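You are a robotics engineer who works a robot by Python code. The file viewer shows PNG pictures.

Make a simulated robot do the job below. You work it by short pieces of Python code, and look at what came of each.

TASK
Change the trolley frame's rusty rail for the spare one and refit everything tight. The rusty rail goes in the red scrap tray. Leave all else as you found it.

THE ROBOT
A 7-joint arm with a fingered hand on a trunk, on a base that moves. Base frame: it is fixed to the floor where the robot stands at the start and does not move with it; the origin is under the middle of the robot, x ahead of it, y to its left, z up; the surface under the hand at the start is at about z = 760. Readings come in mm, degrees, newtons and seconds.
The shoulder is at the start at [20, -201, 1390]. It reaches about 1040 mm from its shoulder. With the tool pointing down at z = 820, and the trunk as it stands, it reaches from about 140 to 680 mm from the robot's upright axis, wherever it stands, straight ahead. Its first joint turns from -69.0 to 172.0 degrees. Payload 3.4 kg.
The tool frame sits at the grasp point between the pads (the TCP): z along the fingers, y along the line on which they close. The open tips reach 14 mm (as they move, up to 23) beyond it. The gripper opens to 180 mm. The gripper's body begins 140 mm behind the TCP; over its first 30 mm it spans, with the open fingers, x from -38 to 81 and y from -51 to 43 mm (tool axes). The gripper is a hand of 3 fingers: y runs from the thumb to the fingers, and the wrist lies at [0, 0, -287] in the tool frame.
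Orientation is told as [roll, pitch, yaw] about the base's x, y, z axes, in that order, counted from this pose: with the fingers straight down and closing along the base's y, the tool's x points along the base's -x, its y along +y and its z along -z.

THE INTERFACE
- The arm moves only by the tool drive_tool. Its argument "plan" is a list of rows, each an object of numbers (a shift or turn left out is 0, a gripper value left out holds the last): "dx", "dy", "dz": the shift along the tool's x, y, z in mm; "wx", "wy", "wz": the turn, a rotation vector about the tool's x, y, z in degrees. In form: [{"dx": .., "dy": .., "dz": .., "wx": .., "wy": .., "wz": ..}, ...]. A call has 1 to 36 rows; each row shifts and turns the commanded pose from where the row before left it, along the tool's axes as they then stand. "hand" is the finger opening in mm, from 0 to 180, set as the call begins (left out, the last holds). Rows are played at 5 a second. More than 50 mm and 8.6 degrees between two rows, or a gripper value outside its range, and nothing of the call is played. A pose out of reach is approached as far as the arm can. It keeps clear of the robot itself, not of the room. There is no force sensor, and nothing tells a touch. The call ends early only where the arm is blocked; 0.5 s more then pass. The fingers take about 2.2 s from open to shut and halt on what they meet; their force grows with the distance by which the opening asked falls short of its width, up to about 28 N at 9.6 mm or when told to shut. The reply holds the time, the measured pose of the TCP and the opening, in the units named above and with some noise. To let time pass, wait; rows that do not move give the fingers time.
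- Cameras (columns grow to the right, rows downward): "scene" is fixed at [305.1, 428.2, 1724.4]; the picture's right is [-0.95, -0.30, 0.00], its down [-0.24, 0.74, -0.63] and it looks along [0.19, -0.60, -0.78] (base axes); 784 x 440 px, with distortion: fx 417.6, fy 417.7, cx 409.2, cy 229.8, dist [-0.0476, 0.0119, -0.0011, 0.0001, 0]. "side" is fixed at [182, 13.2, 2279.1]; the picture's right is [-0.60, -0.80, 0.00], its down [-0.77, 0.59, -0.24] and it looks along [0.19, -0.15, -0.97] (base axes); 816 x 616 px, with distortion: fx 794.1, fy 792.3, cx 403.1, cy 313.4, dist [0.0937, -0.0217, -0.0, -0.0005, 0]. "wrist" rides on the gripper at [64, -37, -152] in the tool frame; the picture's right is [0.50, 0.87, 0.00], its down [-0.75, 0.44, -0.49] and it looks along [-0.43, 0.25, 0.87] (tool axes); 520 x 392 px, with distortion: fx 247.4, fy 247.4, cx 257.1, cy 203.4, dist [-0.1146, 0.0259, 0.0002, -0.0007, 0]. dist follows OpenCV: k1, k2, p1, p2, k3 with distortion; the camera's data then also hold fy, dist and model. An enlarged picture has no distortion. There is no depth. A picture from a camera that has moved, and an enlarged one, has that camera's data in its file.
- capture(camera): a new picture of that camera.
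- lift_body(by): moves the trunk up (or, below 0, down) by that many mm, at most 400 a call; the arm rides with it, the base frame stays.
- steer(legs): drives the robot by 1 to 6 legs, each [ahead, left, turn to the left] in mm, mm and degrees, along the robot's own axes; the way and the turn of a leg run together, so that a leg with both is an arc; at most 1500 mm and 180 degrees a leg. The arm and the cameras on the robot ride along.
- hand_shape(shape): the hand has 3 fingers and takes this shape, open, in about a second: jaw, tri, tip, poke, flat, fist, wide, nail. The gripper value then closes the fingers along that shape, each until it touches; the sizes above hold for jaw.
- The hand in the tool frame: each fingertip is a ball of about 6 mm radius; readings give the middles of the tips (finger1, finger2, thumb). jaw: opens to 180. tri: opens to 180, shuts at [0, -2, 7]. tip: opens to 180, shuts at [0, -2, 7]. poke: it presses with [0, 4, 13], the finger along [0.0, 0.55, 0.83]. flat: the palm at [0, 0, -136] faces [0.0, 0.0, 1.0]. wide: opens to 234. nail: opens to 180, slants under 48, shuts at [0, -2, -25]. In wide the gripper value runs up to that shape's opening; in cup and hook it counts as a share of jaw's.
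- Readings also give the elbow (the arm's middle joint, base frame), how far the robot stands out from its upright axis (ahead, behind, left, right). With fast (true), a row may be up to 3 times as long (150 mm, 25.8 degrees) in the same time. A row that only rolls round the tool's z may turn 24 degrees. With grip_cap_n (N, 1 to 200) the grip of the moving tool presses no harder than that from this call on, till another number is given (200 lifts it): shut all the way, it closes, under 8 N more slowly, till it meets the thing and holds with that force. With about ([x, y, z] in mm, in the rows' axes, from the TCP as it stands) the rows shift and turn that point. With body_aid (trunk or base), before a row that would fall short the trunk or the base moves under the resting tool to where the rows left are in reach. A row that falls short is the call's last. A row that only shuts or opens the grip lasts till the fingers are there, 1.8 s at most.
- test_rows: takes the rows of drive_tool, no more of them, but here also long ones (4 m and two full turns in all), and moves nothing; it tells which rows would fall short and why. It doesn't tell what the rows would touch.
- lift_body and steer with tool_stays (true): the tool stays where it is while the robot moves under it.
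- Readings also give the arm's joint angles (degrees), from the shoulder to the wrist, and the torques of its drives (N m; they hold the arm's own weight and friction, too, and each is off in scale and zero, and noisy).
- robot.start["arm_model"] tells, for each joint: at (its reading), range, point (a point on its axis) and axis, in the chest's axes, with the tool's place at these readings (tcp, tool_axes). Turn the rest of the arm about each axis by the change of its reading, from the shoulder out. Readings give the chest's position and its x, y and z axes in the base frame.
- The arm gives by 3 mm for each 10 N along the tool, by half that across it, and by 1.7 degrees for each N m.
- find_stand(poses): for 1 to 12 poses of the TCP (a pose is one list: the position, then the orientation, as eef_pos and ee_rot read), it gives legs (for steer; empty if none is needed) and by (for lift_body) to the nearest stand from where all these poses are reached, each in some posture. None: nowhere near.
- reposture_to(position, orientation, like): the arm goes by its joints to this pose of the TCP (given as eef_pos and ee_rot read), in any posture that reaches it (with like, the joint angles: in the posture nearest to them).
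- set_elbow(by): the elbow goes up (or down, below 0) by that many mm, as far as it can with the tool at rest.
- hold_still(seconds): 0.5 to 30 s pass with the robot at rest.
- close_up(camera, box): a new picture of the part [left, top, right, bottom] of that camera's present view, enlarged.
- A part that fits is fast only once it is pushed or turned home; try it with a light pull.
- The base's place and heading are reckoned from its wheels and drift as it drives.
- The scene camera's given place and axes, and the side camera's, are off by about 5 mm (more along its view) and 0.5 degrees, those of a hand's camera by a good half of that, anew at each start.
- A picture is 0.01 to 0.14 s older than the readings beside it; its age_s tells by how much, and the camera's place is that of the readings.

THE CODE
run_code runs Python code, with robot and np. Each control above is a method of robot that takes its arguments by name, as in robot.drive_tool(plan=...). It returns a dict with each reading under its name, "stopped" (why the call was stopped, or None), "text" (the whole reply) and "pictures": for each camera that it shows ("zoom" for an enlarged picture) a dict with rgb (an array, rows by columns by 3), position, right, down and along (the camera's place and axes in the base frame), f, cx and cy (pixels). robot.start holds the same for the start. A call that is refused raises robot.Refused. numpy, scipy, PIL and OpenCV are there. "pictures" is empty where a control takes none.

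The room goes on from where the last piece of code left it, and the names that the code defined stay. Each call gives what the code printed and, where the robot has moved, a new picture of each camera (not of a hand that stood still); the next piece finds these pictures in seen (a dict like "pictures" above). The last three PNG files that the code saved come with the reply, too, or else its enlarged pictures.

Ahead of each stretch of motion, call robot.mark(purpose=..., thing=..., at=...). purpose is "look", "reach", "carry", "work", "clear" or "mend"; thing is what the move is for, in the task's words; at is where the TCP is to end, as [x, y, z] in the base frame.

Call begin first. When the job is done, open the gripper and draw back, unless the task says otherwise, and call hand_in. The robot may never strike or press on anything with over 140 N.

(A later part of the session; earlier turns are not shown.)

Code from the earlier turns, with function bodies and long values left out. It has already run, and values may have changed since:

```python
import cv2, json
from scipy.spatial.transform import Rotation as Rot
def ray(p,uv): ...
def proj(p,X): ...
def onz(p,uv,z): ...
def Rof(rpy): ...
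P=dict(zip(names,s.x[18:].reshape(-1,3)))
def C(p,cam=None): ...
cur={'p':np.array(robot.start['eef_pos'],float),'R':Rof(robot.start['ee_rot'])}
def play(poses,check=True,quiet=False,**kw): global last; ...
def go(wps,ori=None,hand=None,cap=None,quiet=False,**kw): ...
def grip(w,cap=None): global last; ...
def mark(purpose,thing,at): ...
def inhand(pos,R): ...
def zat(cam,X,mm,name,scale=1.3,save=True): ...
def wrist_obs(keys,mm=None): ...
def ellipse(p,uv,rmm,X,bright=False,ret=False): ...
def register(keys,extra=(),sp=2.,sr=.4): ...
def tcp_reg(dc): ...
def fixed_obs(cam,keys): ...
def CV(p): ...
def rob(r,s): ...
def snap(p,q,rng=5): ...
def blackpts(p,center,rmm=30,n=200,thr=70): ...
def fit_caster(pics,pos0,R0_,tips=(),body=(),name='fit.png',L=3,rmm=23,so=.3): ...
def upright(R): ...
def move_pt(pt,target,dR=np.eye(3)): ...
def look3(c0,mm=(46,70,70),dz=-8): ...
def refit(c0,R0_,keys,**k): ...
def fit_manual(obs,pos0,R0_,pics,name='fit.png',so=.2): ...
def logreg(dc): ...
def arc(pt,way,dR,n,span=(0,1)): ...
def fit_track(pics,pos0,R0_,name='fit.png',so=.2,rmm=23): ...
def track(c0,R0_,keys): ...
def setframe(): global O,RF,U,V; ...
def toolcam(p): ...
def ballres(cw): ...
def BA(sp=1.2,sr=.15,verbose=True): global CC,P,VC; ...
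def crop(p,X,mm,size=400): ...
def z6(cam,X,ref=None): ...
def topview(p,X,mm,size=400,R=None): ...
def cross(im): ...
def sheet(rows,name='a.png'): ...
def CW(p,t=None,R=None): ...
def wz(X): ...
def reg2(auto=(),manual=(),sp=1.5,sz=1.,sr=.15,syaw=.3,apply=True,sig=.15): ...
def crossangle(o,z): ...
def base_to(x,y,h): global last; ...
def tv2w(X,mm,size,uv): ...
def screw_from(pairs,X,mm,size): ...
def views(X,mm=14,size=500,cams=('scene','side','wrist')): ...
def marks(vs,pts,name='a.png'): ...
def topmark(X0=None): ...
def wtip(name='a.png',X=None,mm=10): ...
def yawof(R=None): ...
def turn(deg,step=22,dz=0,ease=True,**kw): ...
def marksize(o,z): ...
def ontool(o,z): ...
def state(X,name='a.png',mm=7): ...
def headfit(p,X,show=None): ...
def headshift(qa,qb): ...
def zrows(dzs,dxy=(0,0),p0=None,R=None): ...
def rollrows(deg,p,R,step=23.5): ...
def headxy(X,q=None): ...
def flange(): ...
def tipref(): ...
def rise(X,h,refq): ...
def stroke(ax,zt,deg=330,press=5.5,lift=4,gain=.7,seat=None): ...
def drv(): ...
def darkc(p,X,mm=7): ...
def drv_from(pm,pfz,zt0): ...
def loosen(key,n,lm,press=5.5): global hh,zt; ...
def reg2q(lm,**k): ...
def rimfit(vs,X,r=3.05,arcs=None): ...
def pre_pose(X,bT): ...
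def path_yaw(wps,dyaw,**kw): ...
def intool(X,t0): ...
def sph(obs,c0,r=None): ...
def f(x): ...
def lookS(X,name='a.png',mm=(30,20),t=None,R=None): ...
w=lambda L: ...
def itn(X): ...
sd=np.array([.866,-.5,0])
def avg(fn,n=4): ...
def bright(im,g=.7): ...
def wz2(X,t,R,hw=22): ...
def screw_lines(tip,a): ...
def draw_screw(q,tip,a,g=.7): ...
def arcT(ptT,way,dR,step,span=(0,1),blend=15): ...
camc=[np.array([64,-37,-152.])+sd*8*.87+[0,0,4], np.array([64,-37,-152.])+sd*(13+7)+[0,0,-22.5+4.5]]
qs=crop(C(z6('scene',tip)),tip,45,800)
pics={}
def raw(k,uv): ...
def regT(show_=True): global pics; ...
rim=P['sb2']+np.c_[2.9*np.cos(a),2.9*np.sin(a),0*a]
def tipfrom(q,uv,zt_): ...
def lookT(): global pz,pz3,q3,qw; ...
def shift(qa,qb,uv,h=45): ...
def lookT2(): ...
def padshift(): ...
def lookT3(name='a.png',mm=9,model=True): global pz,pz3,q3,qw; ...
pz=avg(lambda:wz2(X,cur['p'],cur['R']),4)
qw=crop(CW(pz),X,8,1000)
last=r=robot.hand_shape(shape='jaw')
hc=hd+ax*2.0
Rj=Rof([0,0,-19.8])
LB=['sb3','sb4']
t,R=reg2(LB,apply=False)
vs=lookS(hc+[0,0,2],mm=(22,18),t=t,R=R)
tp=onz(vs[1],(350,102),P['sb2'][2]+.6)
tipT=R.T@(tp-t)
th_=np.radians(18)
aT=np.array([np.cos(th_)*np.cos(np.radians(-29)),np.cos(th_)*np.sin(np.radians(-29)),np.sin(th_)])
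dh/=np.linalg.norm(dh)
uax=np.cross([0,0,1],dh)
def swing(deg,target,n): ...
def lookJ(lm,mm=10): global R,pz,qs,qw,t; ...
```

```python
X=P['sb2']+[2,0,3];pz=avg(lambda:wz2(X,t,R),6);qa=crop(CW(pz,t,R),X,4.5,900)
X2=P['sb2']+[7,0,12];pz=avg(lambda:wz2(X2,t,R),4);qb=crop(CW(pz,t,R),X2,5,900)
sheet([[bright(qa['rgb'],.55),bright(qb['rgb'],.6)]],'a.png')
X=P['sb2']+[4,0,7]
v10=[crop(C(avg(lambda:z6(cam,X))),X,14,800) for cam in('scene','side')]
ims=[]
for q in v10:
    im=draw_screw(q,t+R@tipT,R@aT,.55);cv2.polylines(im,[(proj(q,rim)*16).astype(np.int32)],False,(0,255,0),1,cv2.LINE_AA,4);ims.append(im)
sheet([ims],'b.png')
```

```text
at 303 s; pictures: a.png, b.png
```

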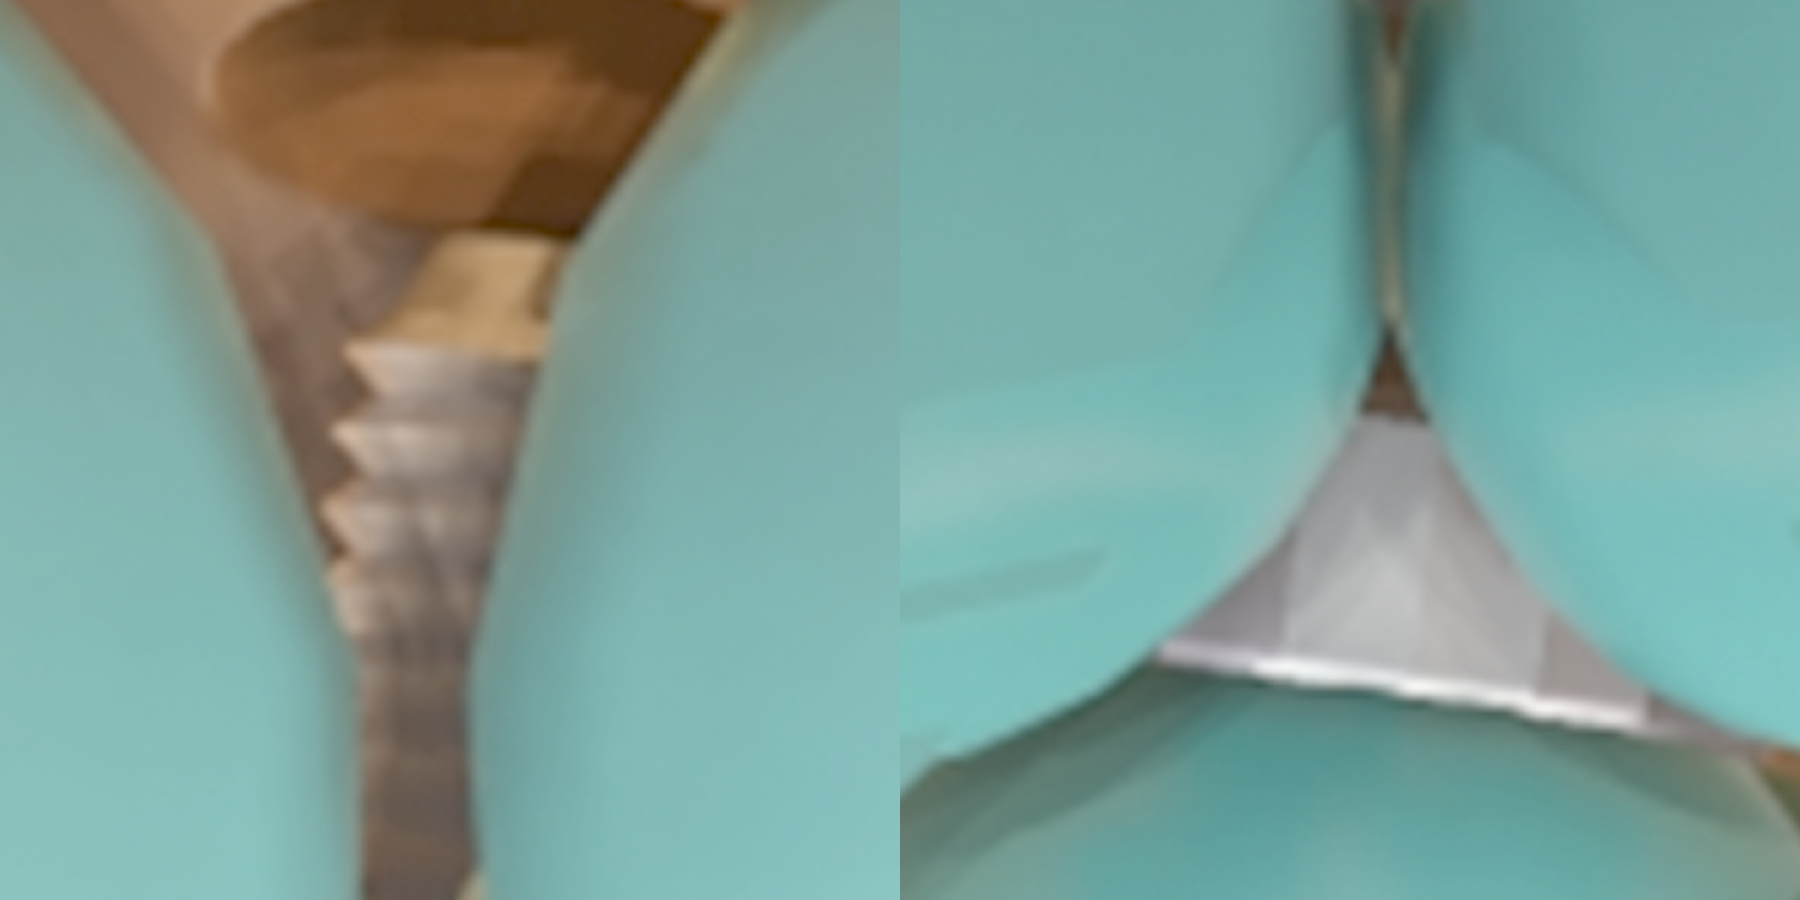

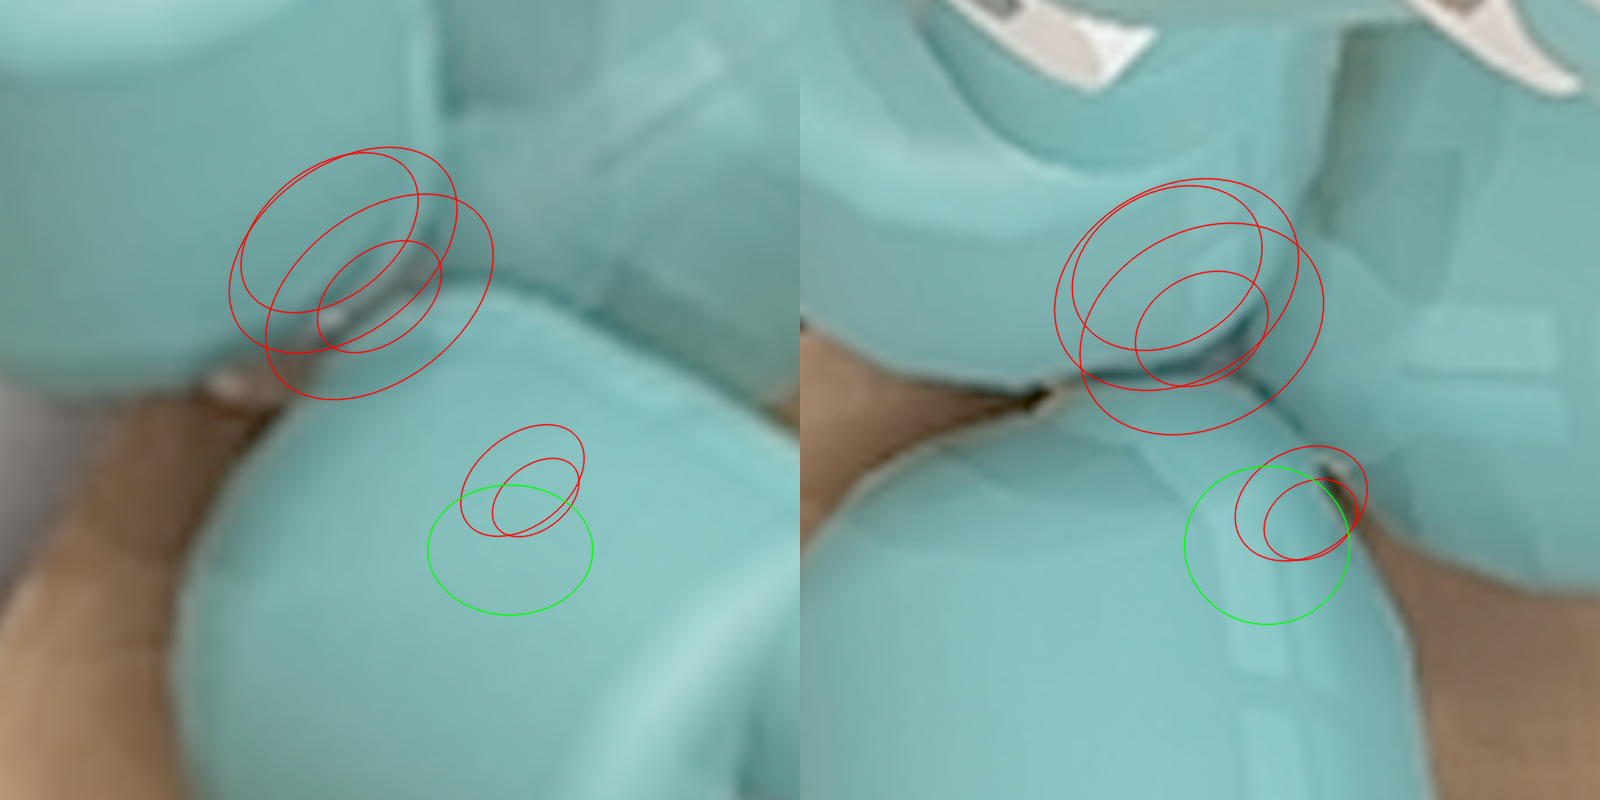

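```python
o,d=ray(qa,(604,240));oT,dT=R.T@(o-t),R.T@d;tipT=oT+dT*(tipT[2]+1.7-oT[2])/dT[2];print(tipT,t+R@tipT-P['sb2'])
th_=np.radians(20);aT=np.array([np.cos(th_)*np.cos(np.radians(-23)),np.cos(th_)*np.sin(np.radians(-23)),np.sin(th_)]);print(R@aT)
cur['p']=t.copy();cur['R']=R.copy()
R0_=R.copy();ps=[]
for deg,q_ in ((1,[-.1,.25,1.0]),(3,[-.8,-.1,.2]),(6,[-1.0,-.2,-1.4]),(11,[-.9,-.2,-2.4]),(16,[-.8,-.2,-3.2]),(19,[-.7,-.2,-3.8])):
    Rk=Rot.from_rotvec(uax*np.radians(deg)).as_matrix()@R0_;ps.append((P['sb2']+q_-Rk@tipT,Rk))
print([round((ps[-1][0]+ps[-1][1]@c_)[2],1) for c_ in camc],ps[-1][0]+ps[-1][1]@camc[1])
play(ps);print(last['fingertips'])
t,R=cur['p'].copy(),cur['R'].copy()
X=P['sb2']+[0,0,6];pz=avg(lambda:wz2(X,t,R),3);qw=crop(CW(pz,t,R),X,10,850);qs=crop(C(z6('scene',X)),X,22,850)
im=draw_screw(qw,t+R@tipT,R@aT,.55);cv2.polylines(im,[(proj(qw,rim)*16).astype(np.int32)],False,(0,255,0),1,cv2.LINE_AA,4);sheet([[bright(qs['rgb'],.7),im]],'a.png')
```

```text
[10.11 -2.66 12.34] [1.17 1.4  0.98]
[-0.45  0.03 -0.89]
[np.float64(788.1), np.float64(786.5)] [ 325.96 -314.92  786.51]
t 305.2 pos [ 516.9 -276.   794.1] d [-0.02  4.1   1.18] rot [43.8, -50.5, -40.8] w 6.1 stop None
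   q [29.3, 59.9, -99.6, 90.4, -66.7, -46.2, 81.5] tq [3.41, 15.05, 3.03, 1.83, 0.49, 0.42, 0.02] chest [27.3, -13.2, 1392.4]
[[4.6, 3.0, 5.9], [-8.1, 5.6, 7.9], [0.0, -4.9, 5.7]]
at 305 s; pictures: scene, wrist, side, a.png
```

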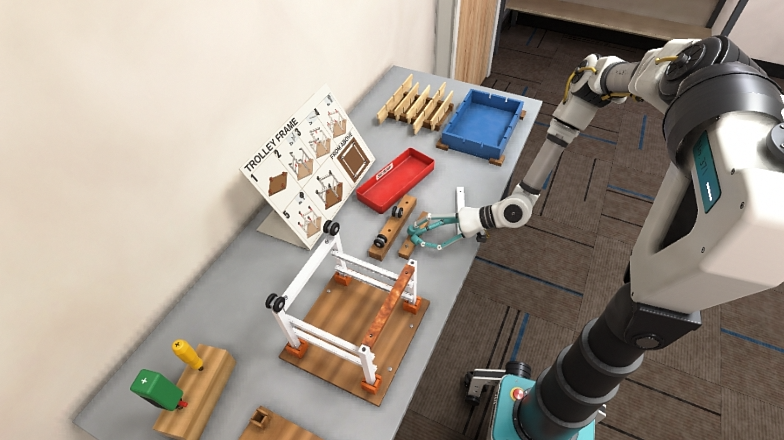

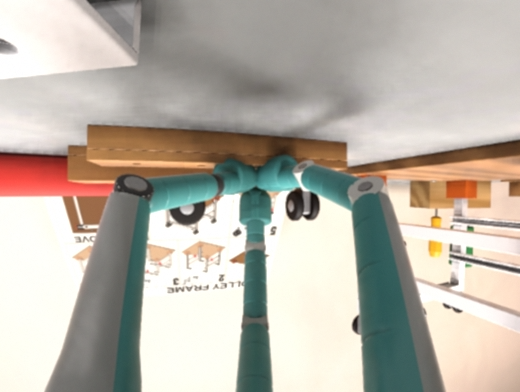

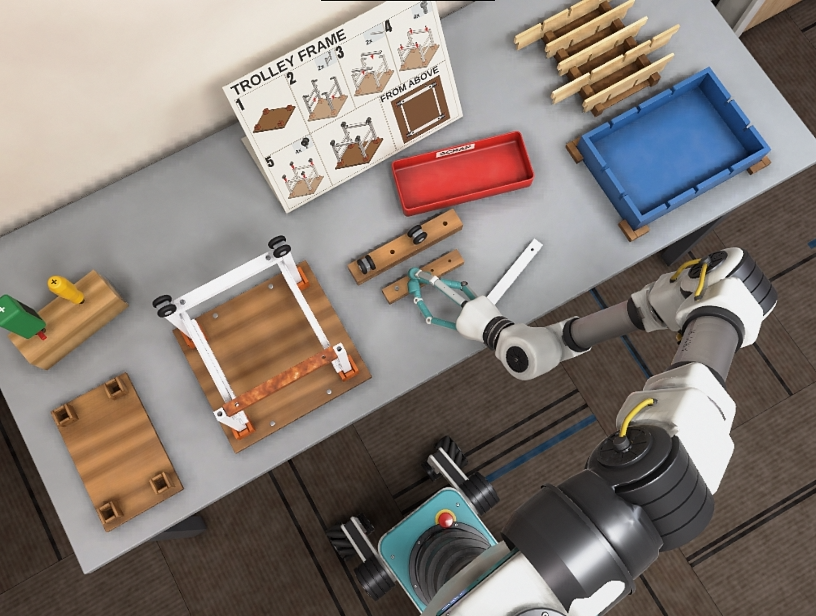

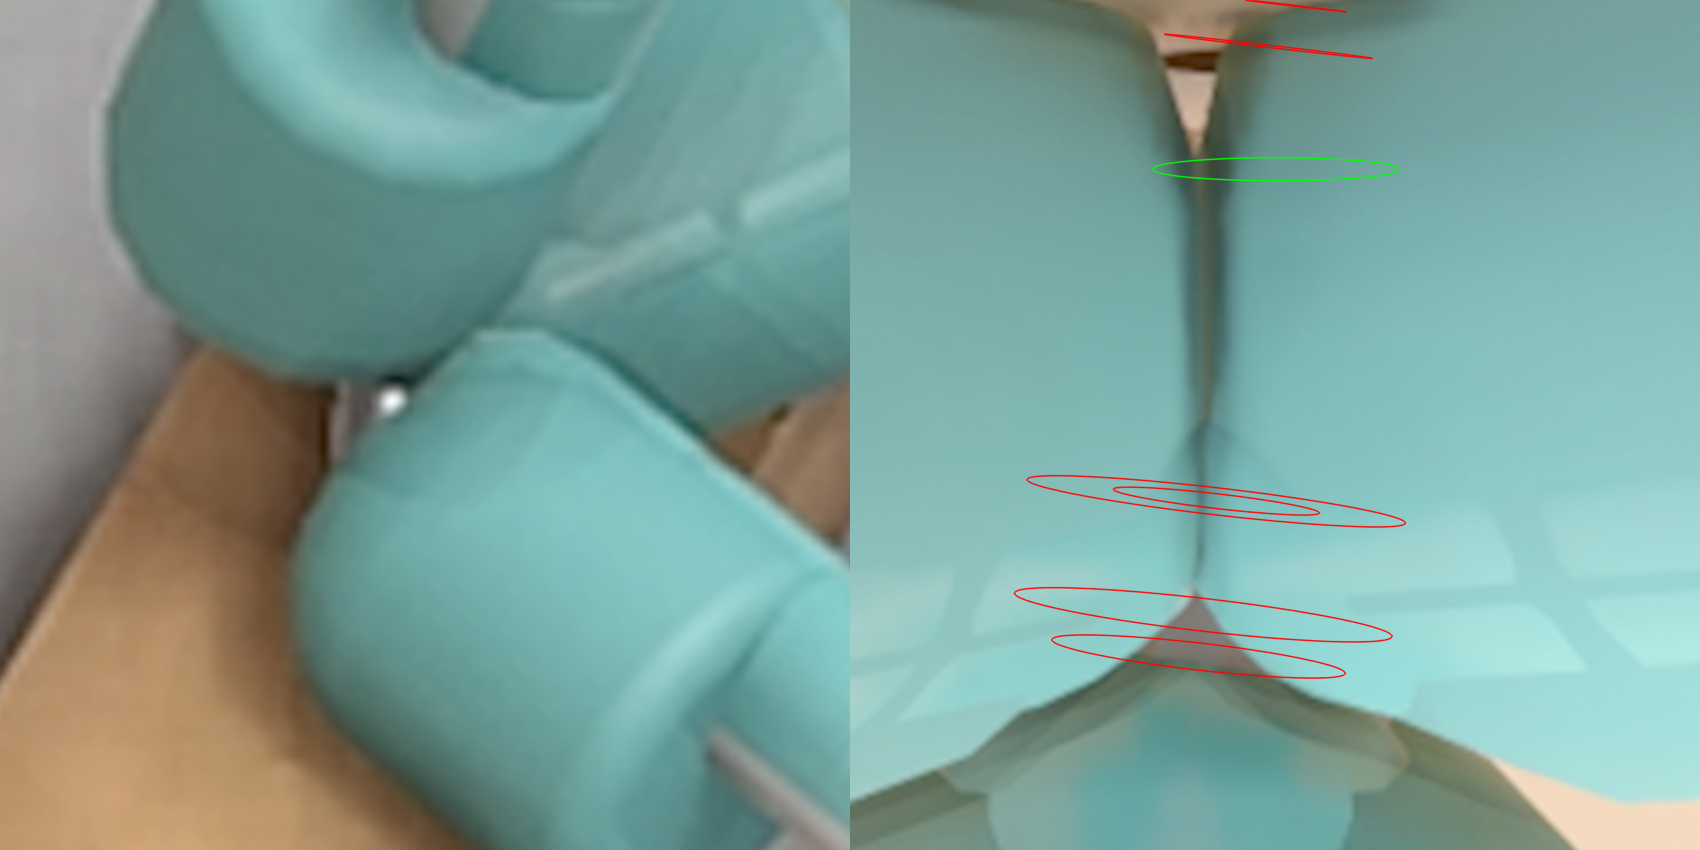

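```python
ims=[]
for k in ['sb3','sb4','sb2','ytop']:
    p=avg(lambda:wz(P[k]),2);q=crop(CW(p),P[k],9 if k[:2]=='sb' else 35,450);pics[k]=(p,q);im=bright(q['rgb'],.7).copy();cv2.circle(im,(225,225),3,(0,255,0),1);ims.append(im)
sheet([ims],'a.png')
X=P['sb2']+[1,0,8]
v10=[crop(C(avg(lambda:z6(cam,X),6)),X,14,800) for cam in('scene','side')]
ims=[]
for q in v10:
    im=bright(q['rgb'],.55).copy();cv2.polylines(im,[(proj(q,rim)*16).astype(np.int32)],False,(0,255,0),1,cv2.LINE_AA,4);ims.append(im)
sheet([ims],'b.png')
```

```text
at 305 s; pictures: a.png, b.png
```

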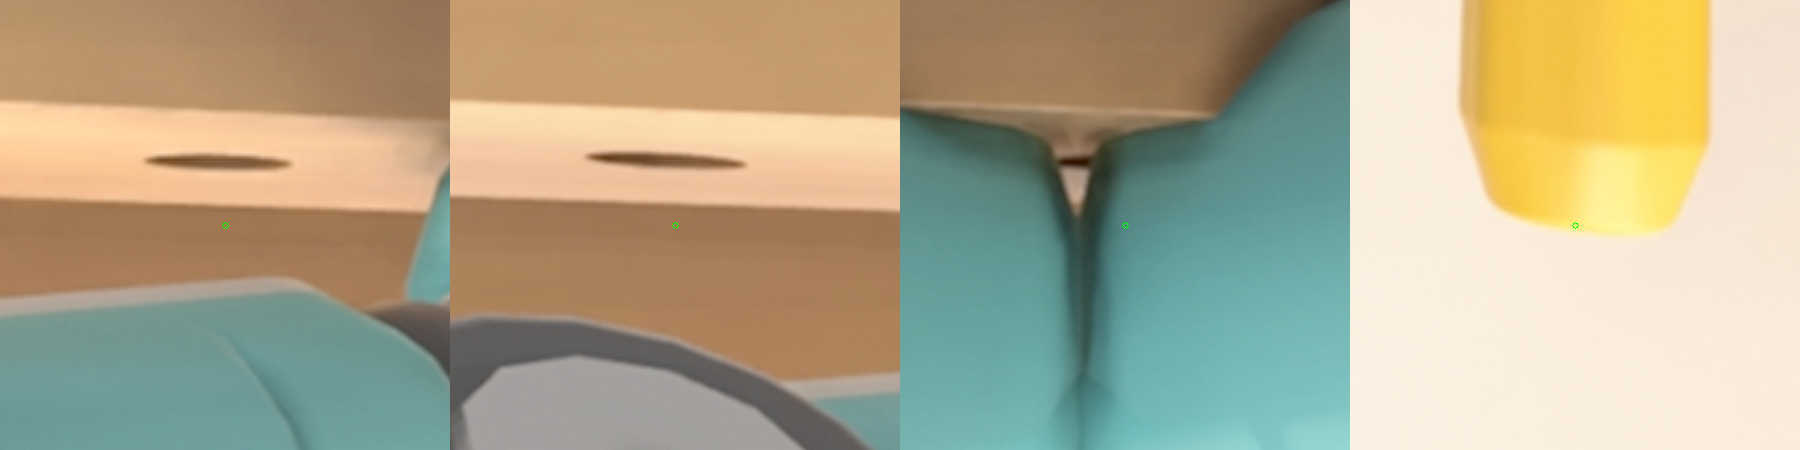

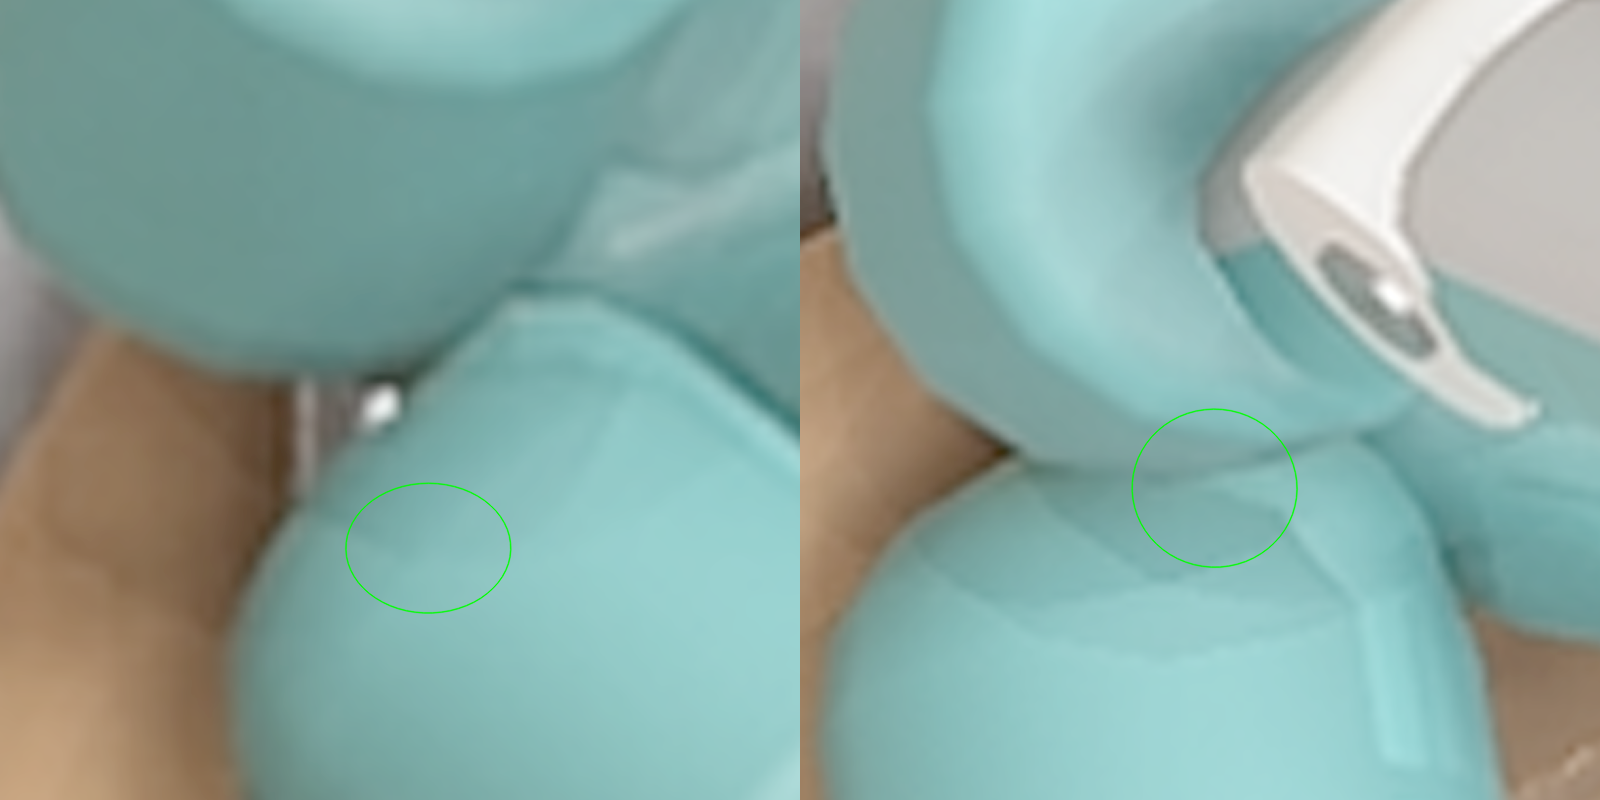

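```python
man=[raw('sb3',(218,162)),raw('sb4',(216,160)),raw('ytop',(232,205))]
t,R=reg2([],man,sp=2,sz=3,sr=.25,syaw=.2,apply=False,sig=.08);print('nominal tip',t+R@tipT-P['sb2'],R@aT)
for f in last['fingertips']: print(t+R@np.array(f)-P['sb2'])
q=v10[0]
A=draw_screw(q,P['sb2']+[0,.5,-6],np.array([0,-.03,-1.]),.55)
B_=draw_screw(q,t+R@tipT+[0,0,1.3],R@aT,.55)
X=P['sb2']+[0,-2,13.5];pz=avg(lambda:wz2(X,t,R,14),6);qa=crop(CW(pz,t,R),X,4,800)
X=P['sb2']+[0,-2,2];pz=avg(lambda:wz2(X,t,R,14),6);qb=crop(CW(pz,t,R),X,4,800)
ib=bright(qb['rgb'],.55).copy();cv2.polylines(ib,[(proj(qb,rim)*16).astype(np.int32)],False,(0,255,0),1,cv2.LINE_AA,4)
sheet([[A,B_],[bright(qa['rgb'],.55),ib]],'a.png')
```

```text
reg [ 0.22  0.25  2.52  0.01 -0.12 -0.09] res [ 0.01 -0.06 -0.    0.05 -0.    0.  ] -> [ 517.15 -279.85  795.45] [ 44.45 -50.66 -41.59]
nominal tip [-0.44  0.04 -1.27] [-0.14  0.09 -0.99]
[-3.09  1.77  8.42]
[ 4.87 -0.94 18.49]
[-1.63 -7.25  8.56]
at 305 s; pictures: a.png
```

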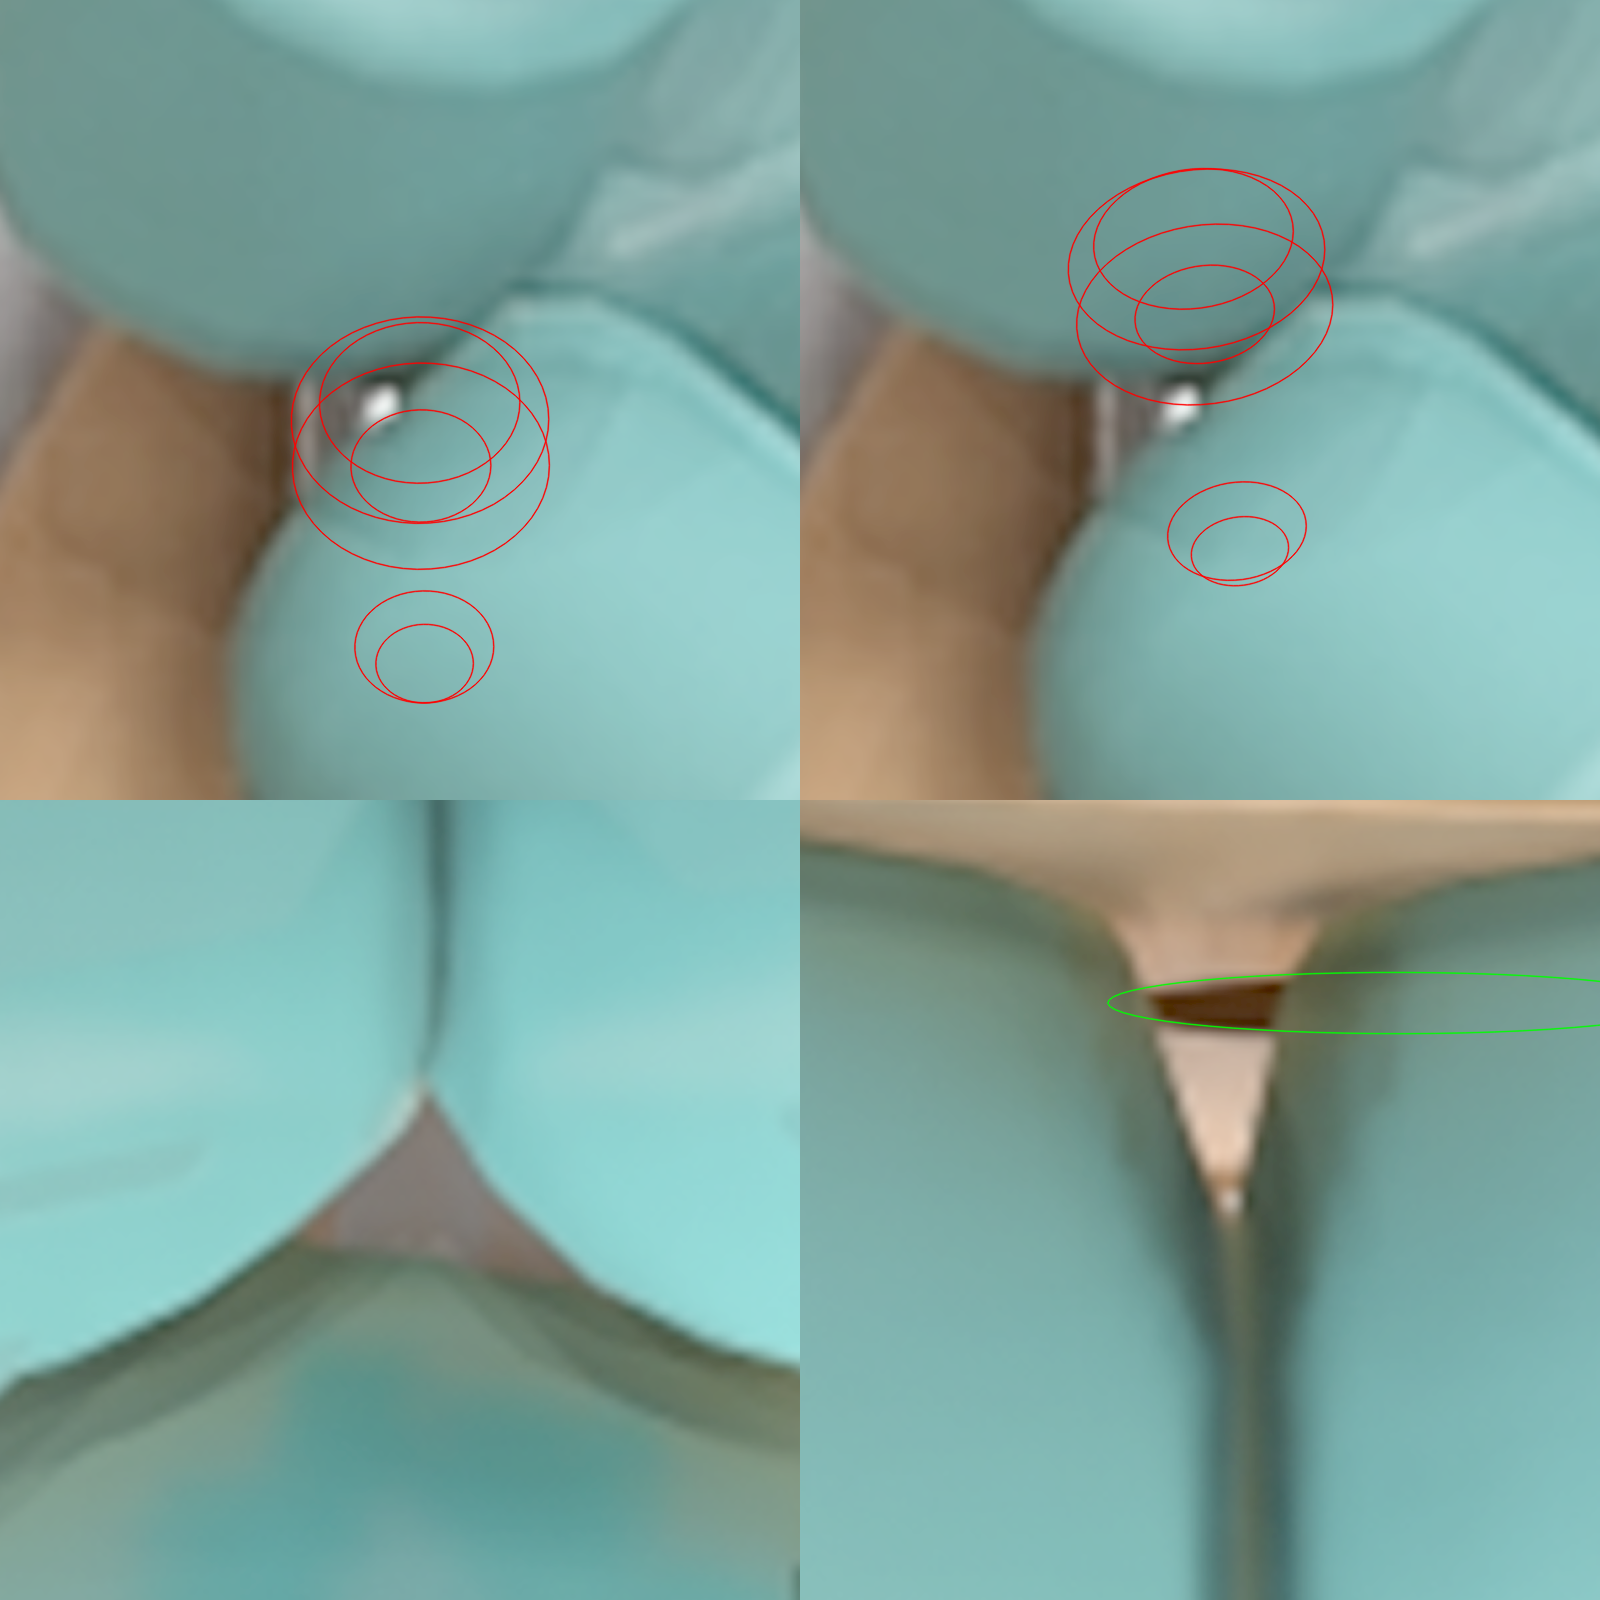

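```python
p0=cur['p'].copy();Rq=cur['R'].copy()
play([(p0+[-.2,-.2,1.2],Rq),(p0+[-.9,-.8,2.0],Rq),(p0+[-1.6,-1.3,2.1],Rq)]);print(last['fingertips'])
def look4():
    global qw,qs
    X=P['sb2']+[0,0,7];pz=avg(lambda:wz2(X,cur['p'],cur['R']),3);qw=crop(CW(pz),X,11,850);X=P['sb2']+[1,0,8];qs=crop(C(avg(lambda:z6('scene',X),4)),X,15,850)
    im=bright(qw['rgb'],.55).copy();i2=bright(qs['rgb'],.55).copy()
    for q,i in((qw,im),(qs,i2)): cv2.polylines(i,[(proj(q,rim)*16).astype(np.int32)],False,(0,255,0),1,cv2.LINE_AA,4)
    sheet([[i2,im]],'a.png')
look4()
```

```text
t 306.5 pos [ 515.6 -277.1  794.7] d [ 0.28  4.3  -0.32] rot [43.7, -50.2, -40.6] w 7.2 stop None
   q [29.2, 60.3, -99.6, 90.8, -66.6, -46.3, 81.2] tq [5.18, 16.72, 3.93, 3.33, 0.14, -0.37, -0.06] chest [30.1, -14.4, 1392.6]
[[6.7, 4.7, 6.1], [-8.4, 3.3, 6.0], [-0.2, -5.8, 6.3]]
at 306 s; pictures: scene, wrist, side, a.png
```

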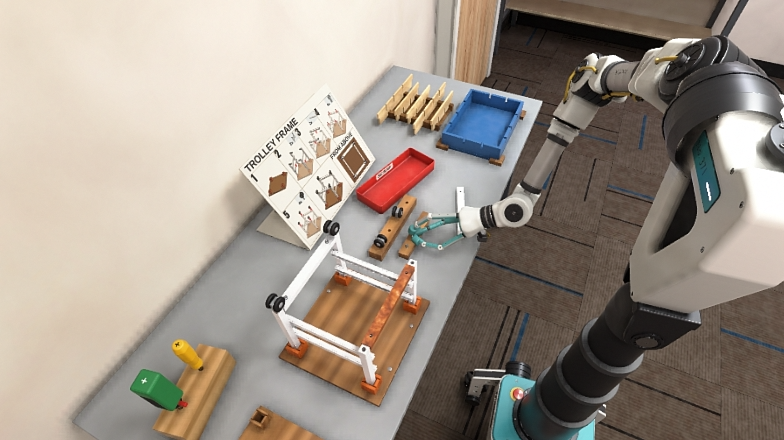

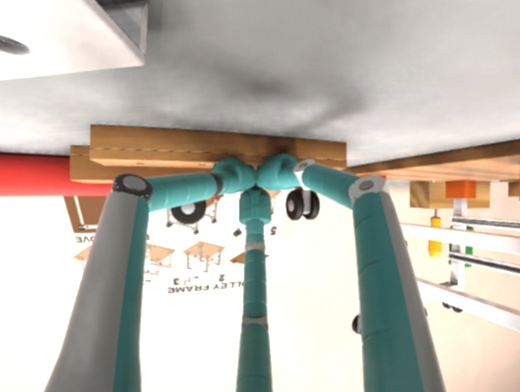

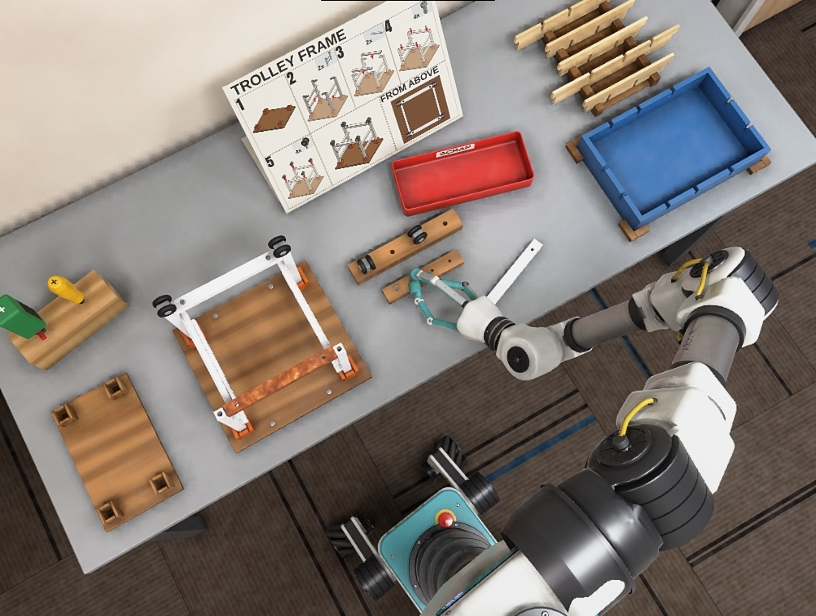

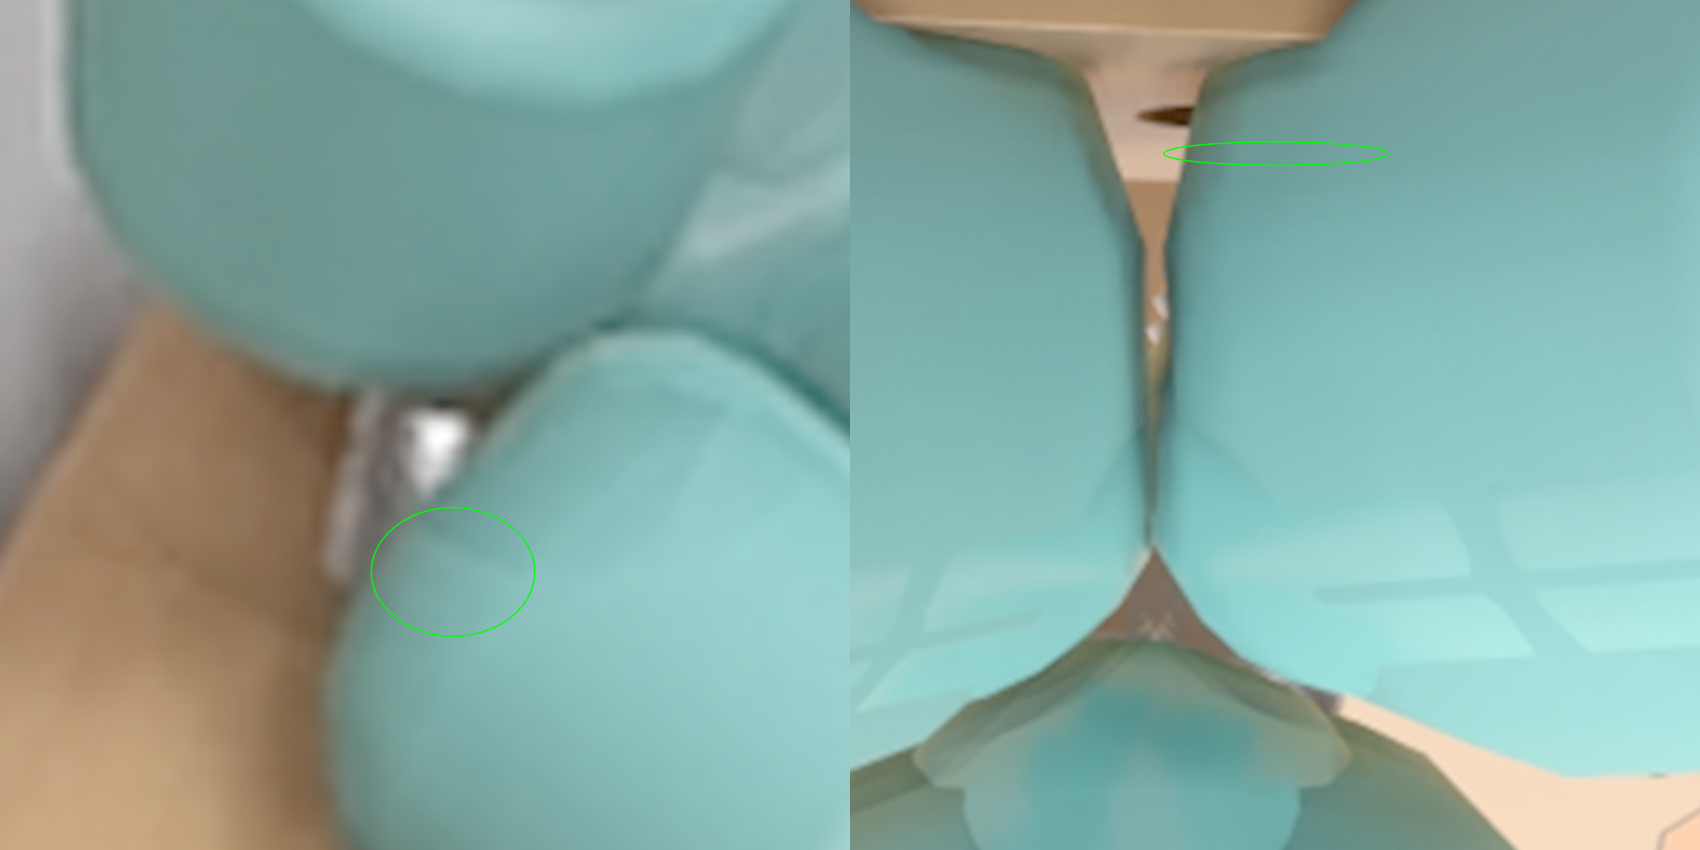

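```python
p0=cur['p'].copy()
play([(p0+[0,0,1.4],Rq),(p0+[-1.5,-1.1,1.4],Rq)]);print(last['fingertips'])
look4()
```

```text
t 307.4 pos [ 513.6 -278.9  794.9] d [-0.22  3.6  -1.52] rot [43.6, -50.2, -40.5] w 5.9 stop None
   q [29.2, 60.6, -99.6, 91.0, -66.7, -46.2, 81.3] tq [4.92, 17.22, 4.51, 3.81, -0.2, -0.77, 0.01] chest [30.3, -14.4, 1392.6]
[[6.3, 3.1, 6.2], [-6.6, 4.2, 6.8], [-0.2, -5.8, 6.3]]
at 307 s; pictures: scene, wrist, side, a.png
```

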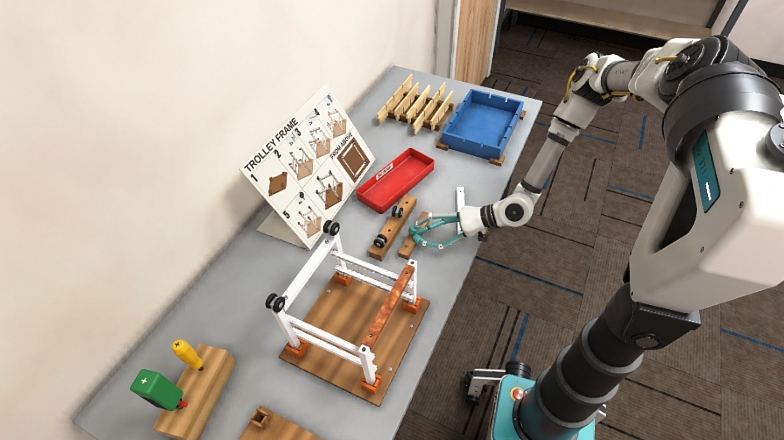

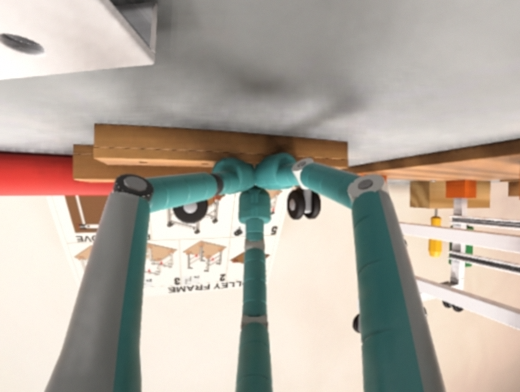

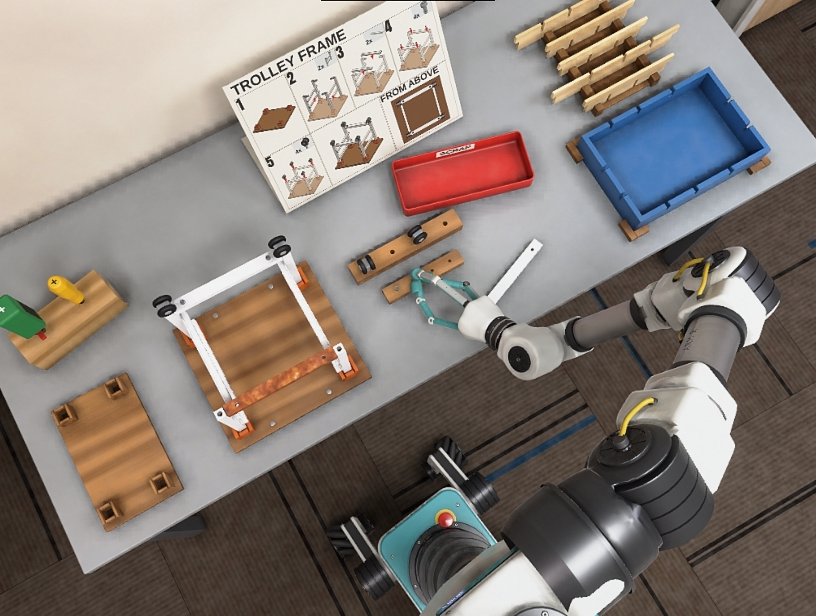

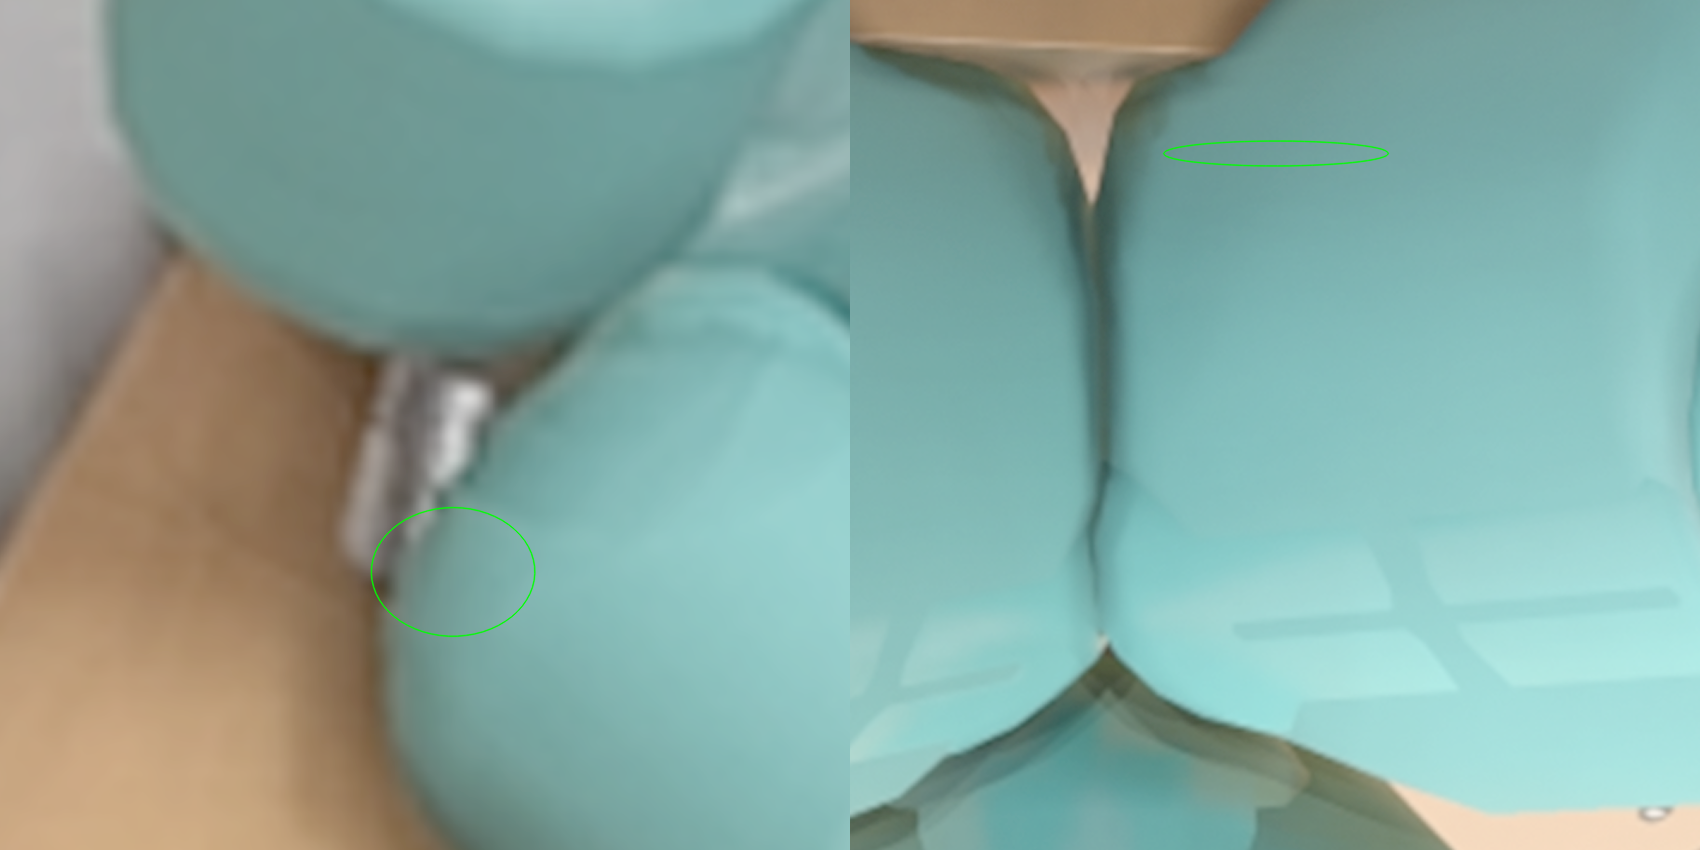

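```python
ims=[]
for k in ['sb3','sb4','ytop']:
    p=avg(lambda:wz(P[k]),2);q=crop(CW(p),P[k],9 if k[:2]=='sb' else 35,450);pics[k]=(p,q);im=bright(q['rgb'],.7).copy();cv2.circle(im,(225,225),3,(0,255,0),1);ims.append(im)
X=P['sb2']+[0,0,12];pz=avg(lambda:wz2(X,cur['p'],cur['R']),3);qw=crop(CW(pz),X,11,450);ims.append(bright(qw['rgb'],.55))
sheet([ims],'a.png')
X=P['sb2']+[0,0,6]
v10=[crop(C(avg(lambda:z6(cam,X),8)),X,11,850) for cam in('scene','side')]
ims=[]
for q in v10:
    im=bright(q['rgb'],.55).copy();cv2.polylines(im,[(proj(q,rim)*16).astype(np.int32)],False,(0,255,0),1,cv2.LINE_AA,4);ims.append(im)
sheet([ims],'b.png')
```

```text
at 307 s; pictures: a.png, b.png
```

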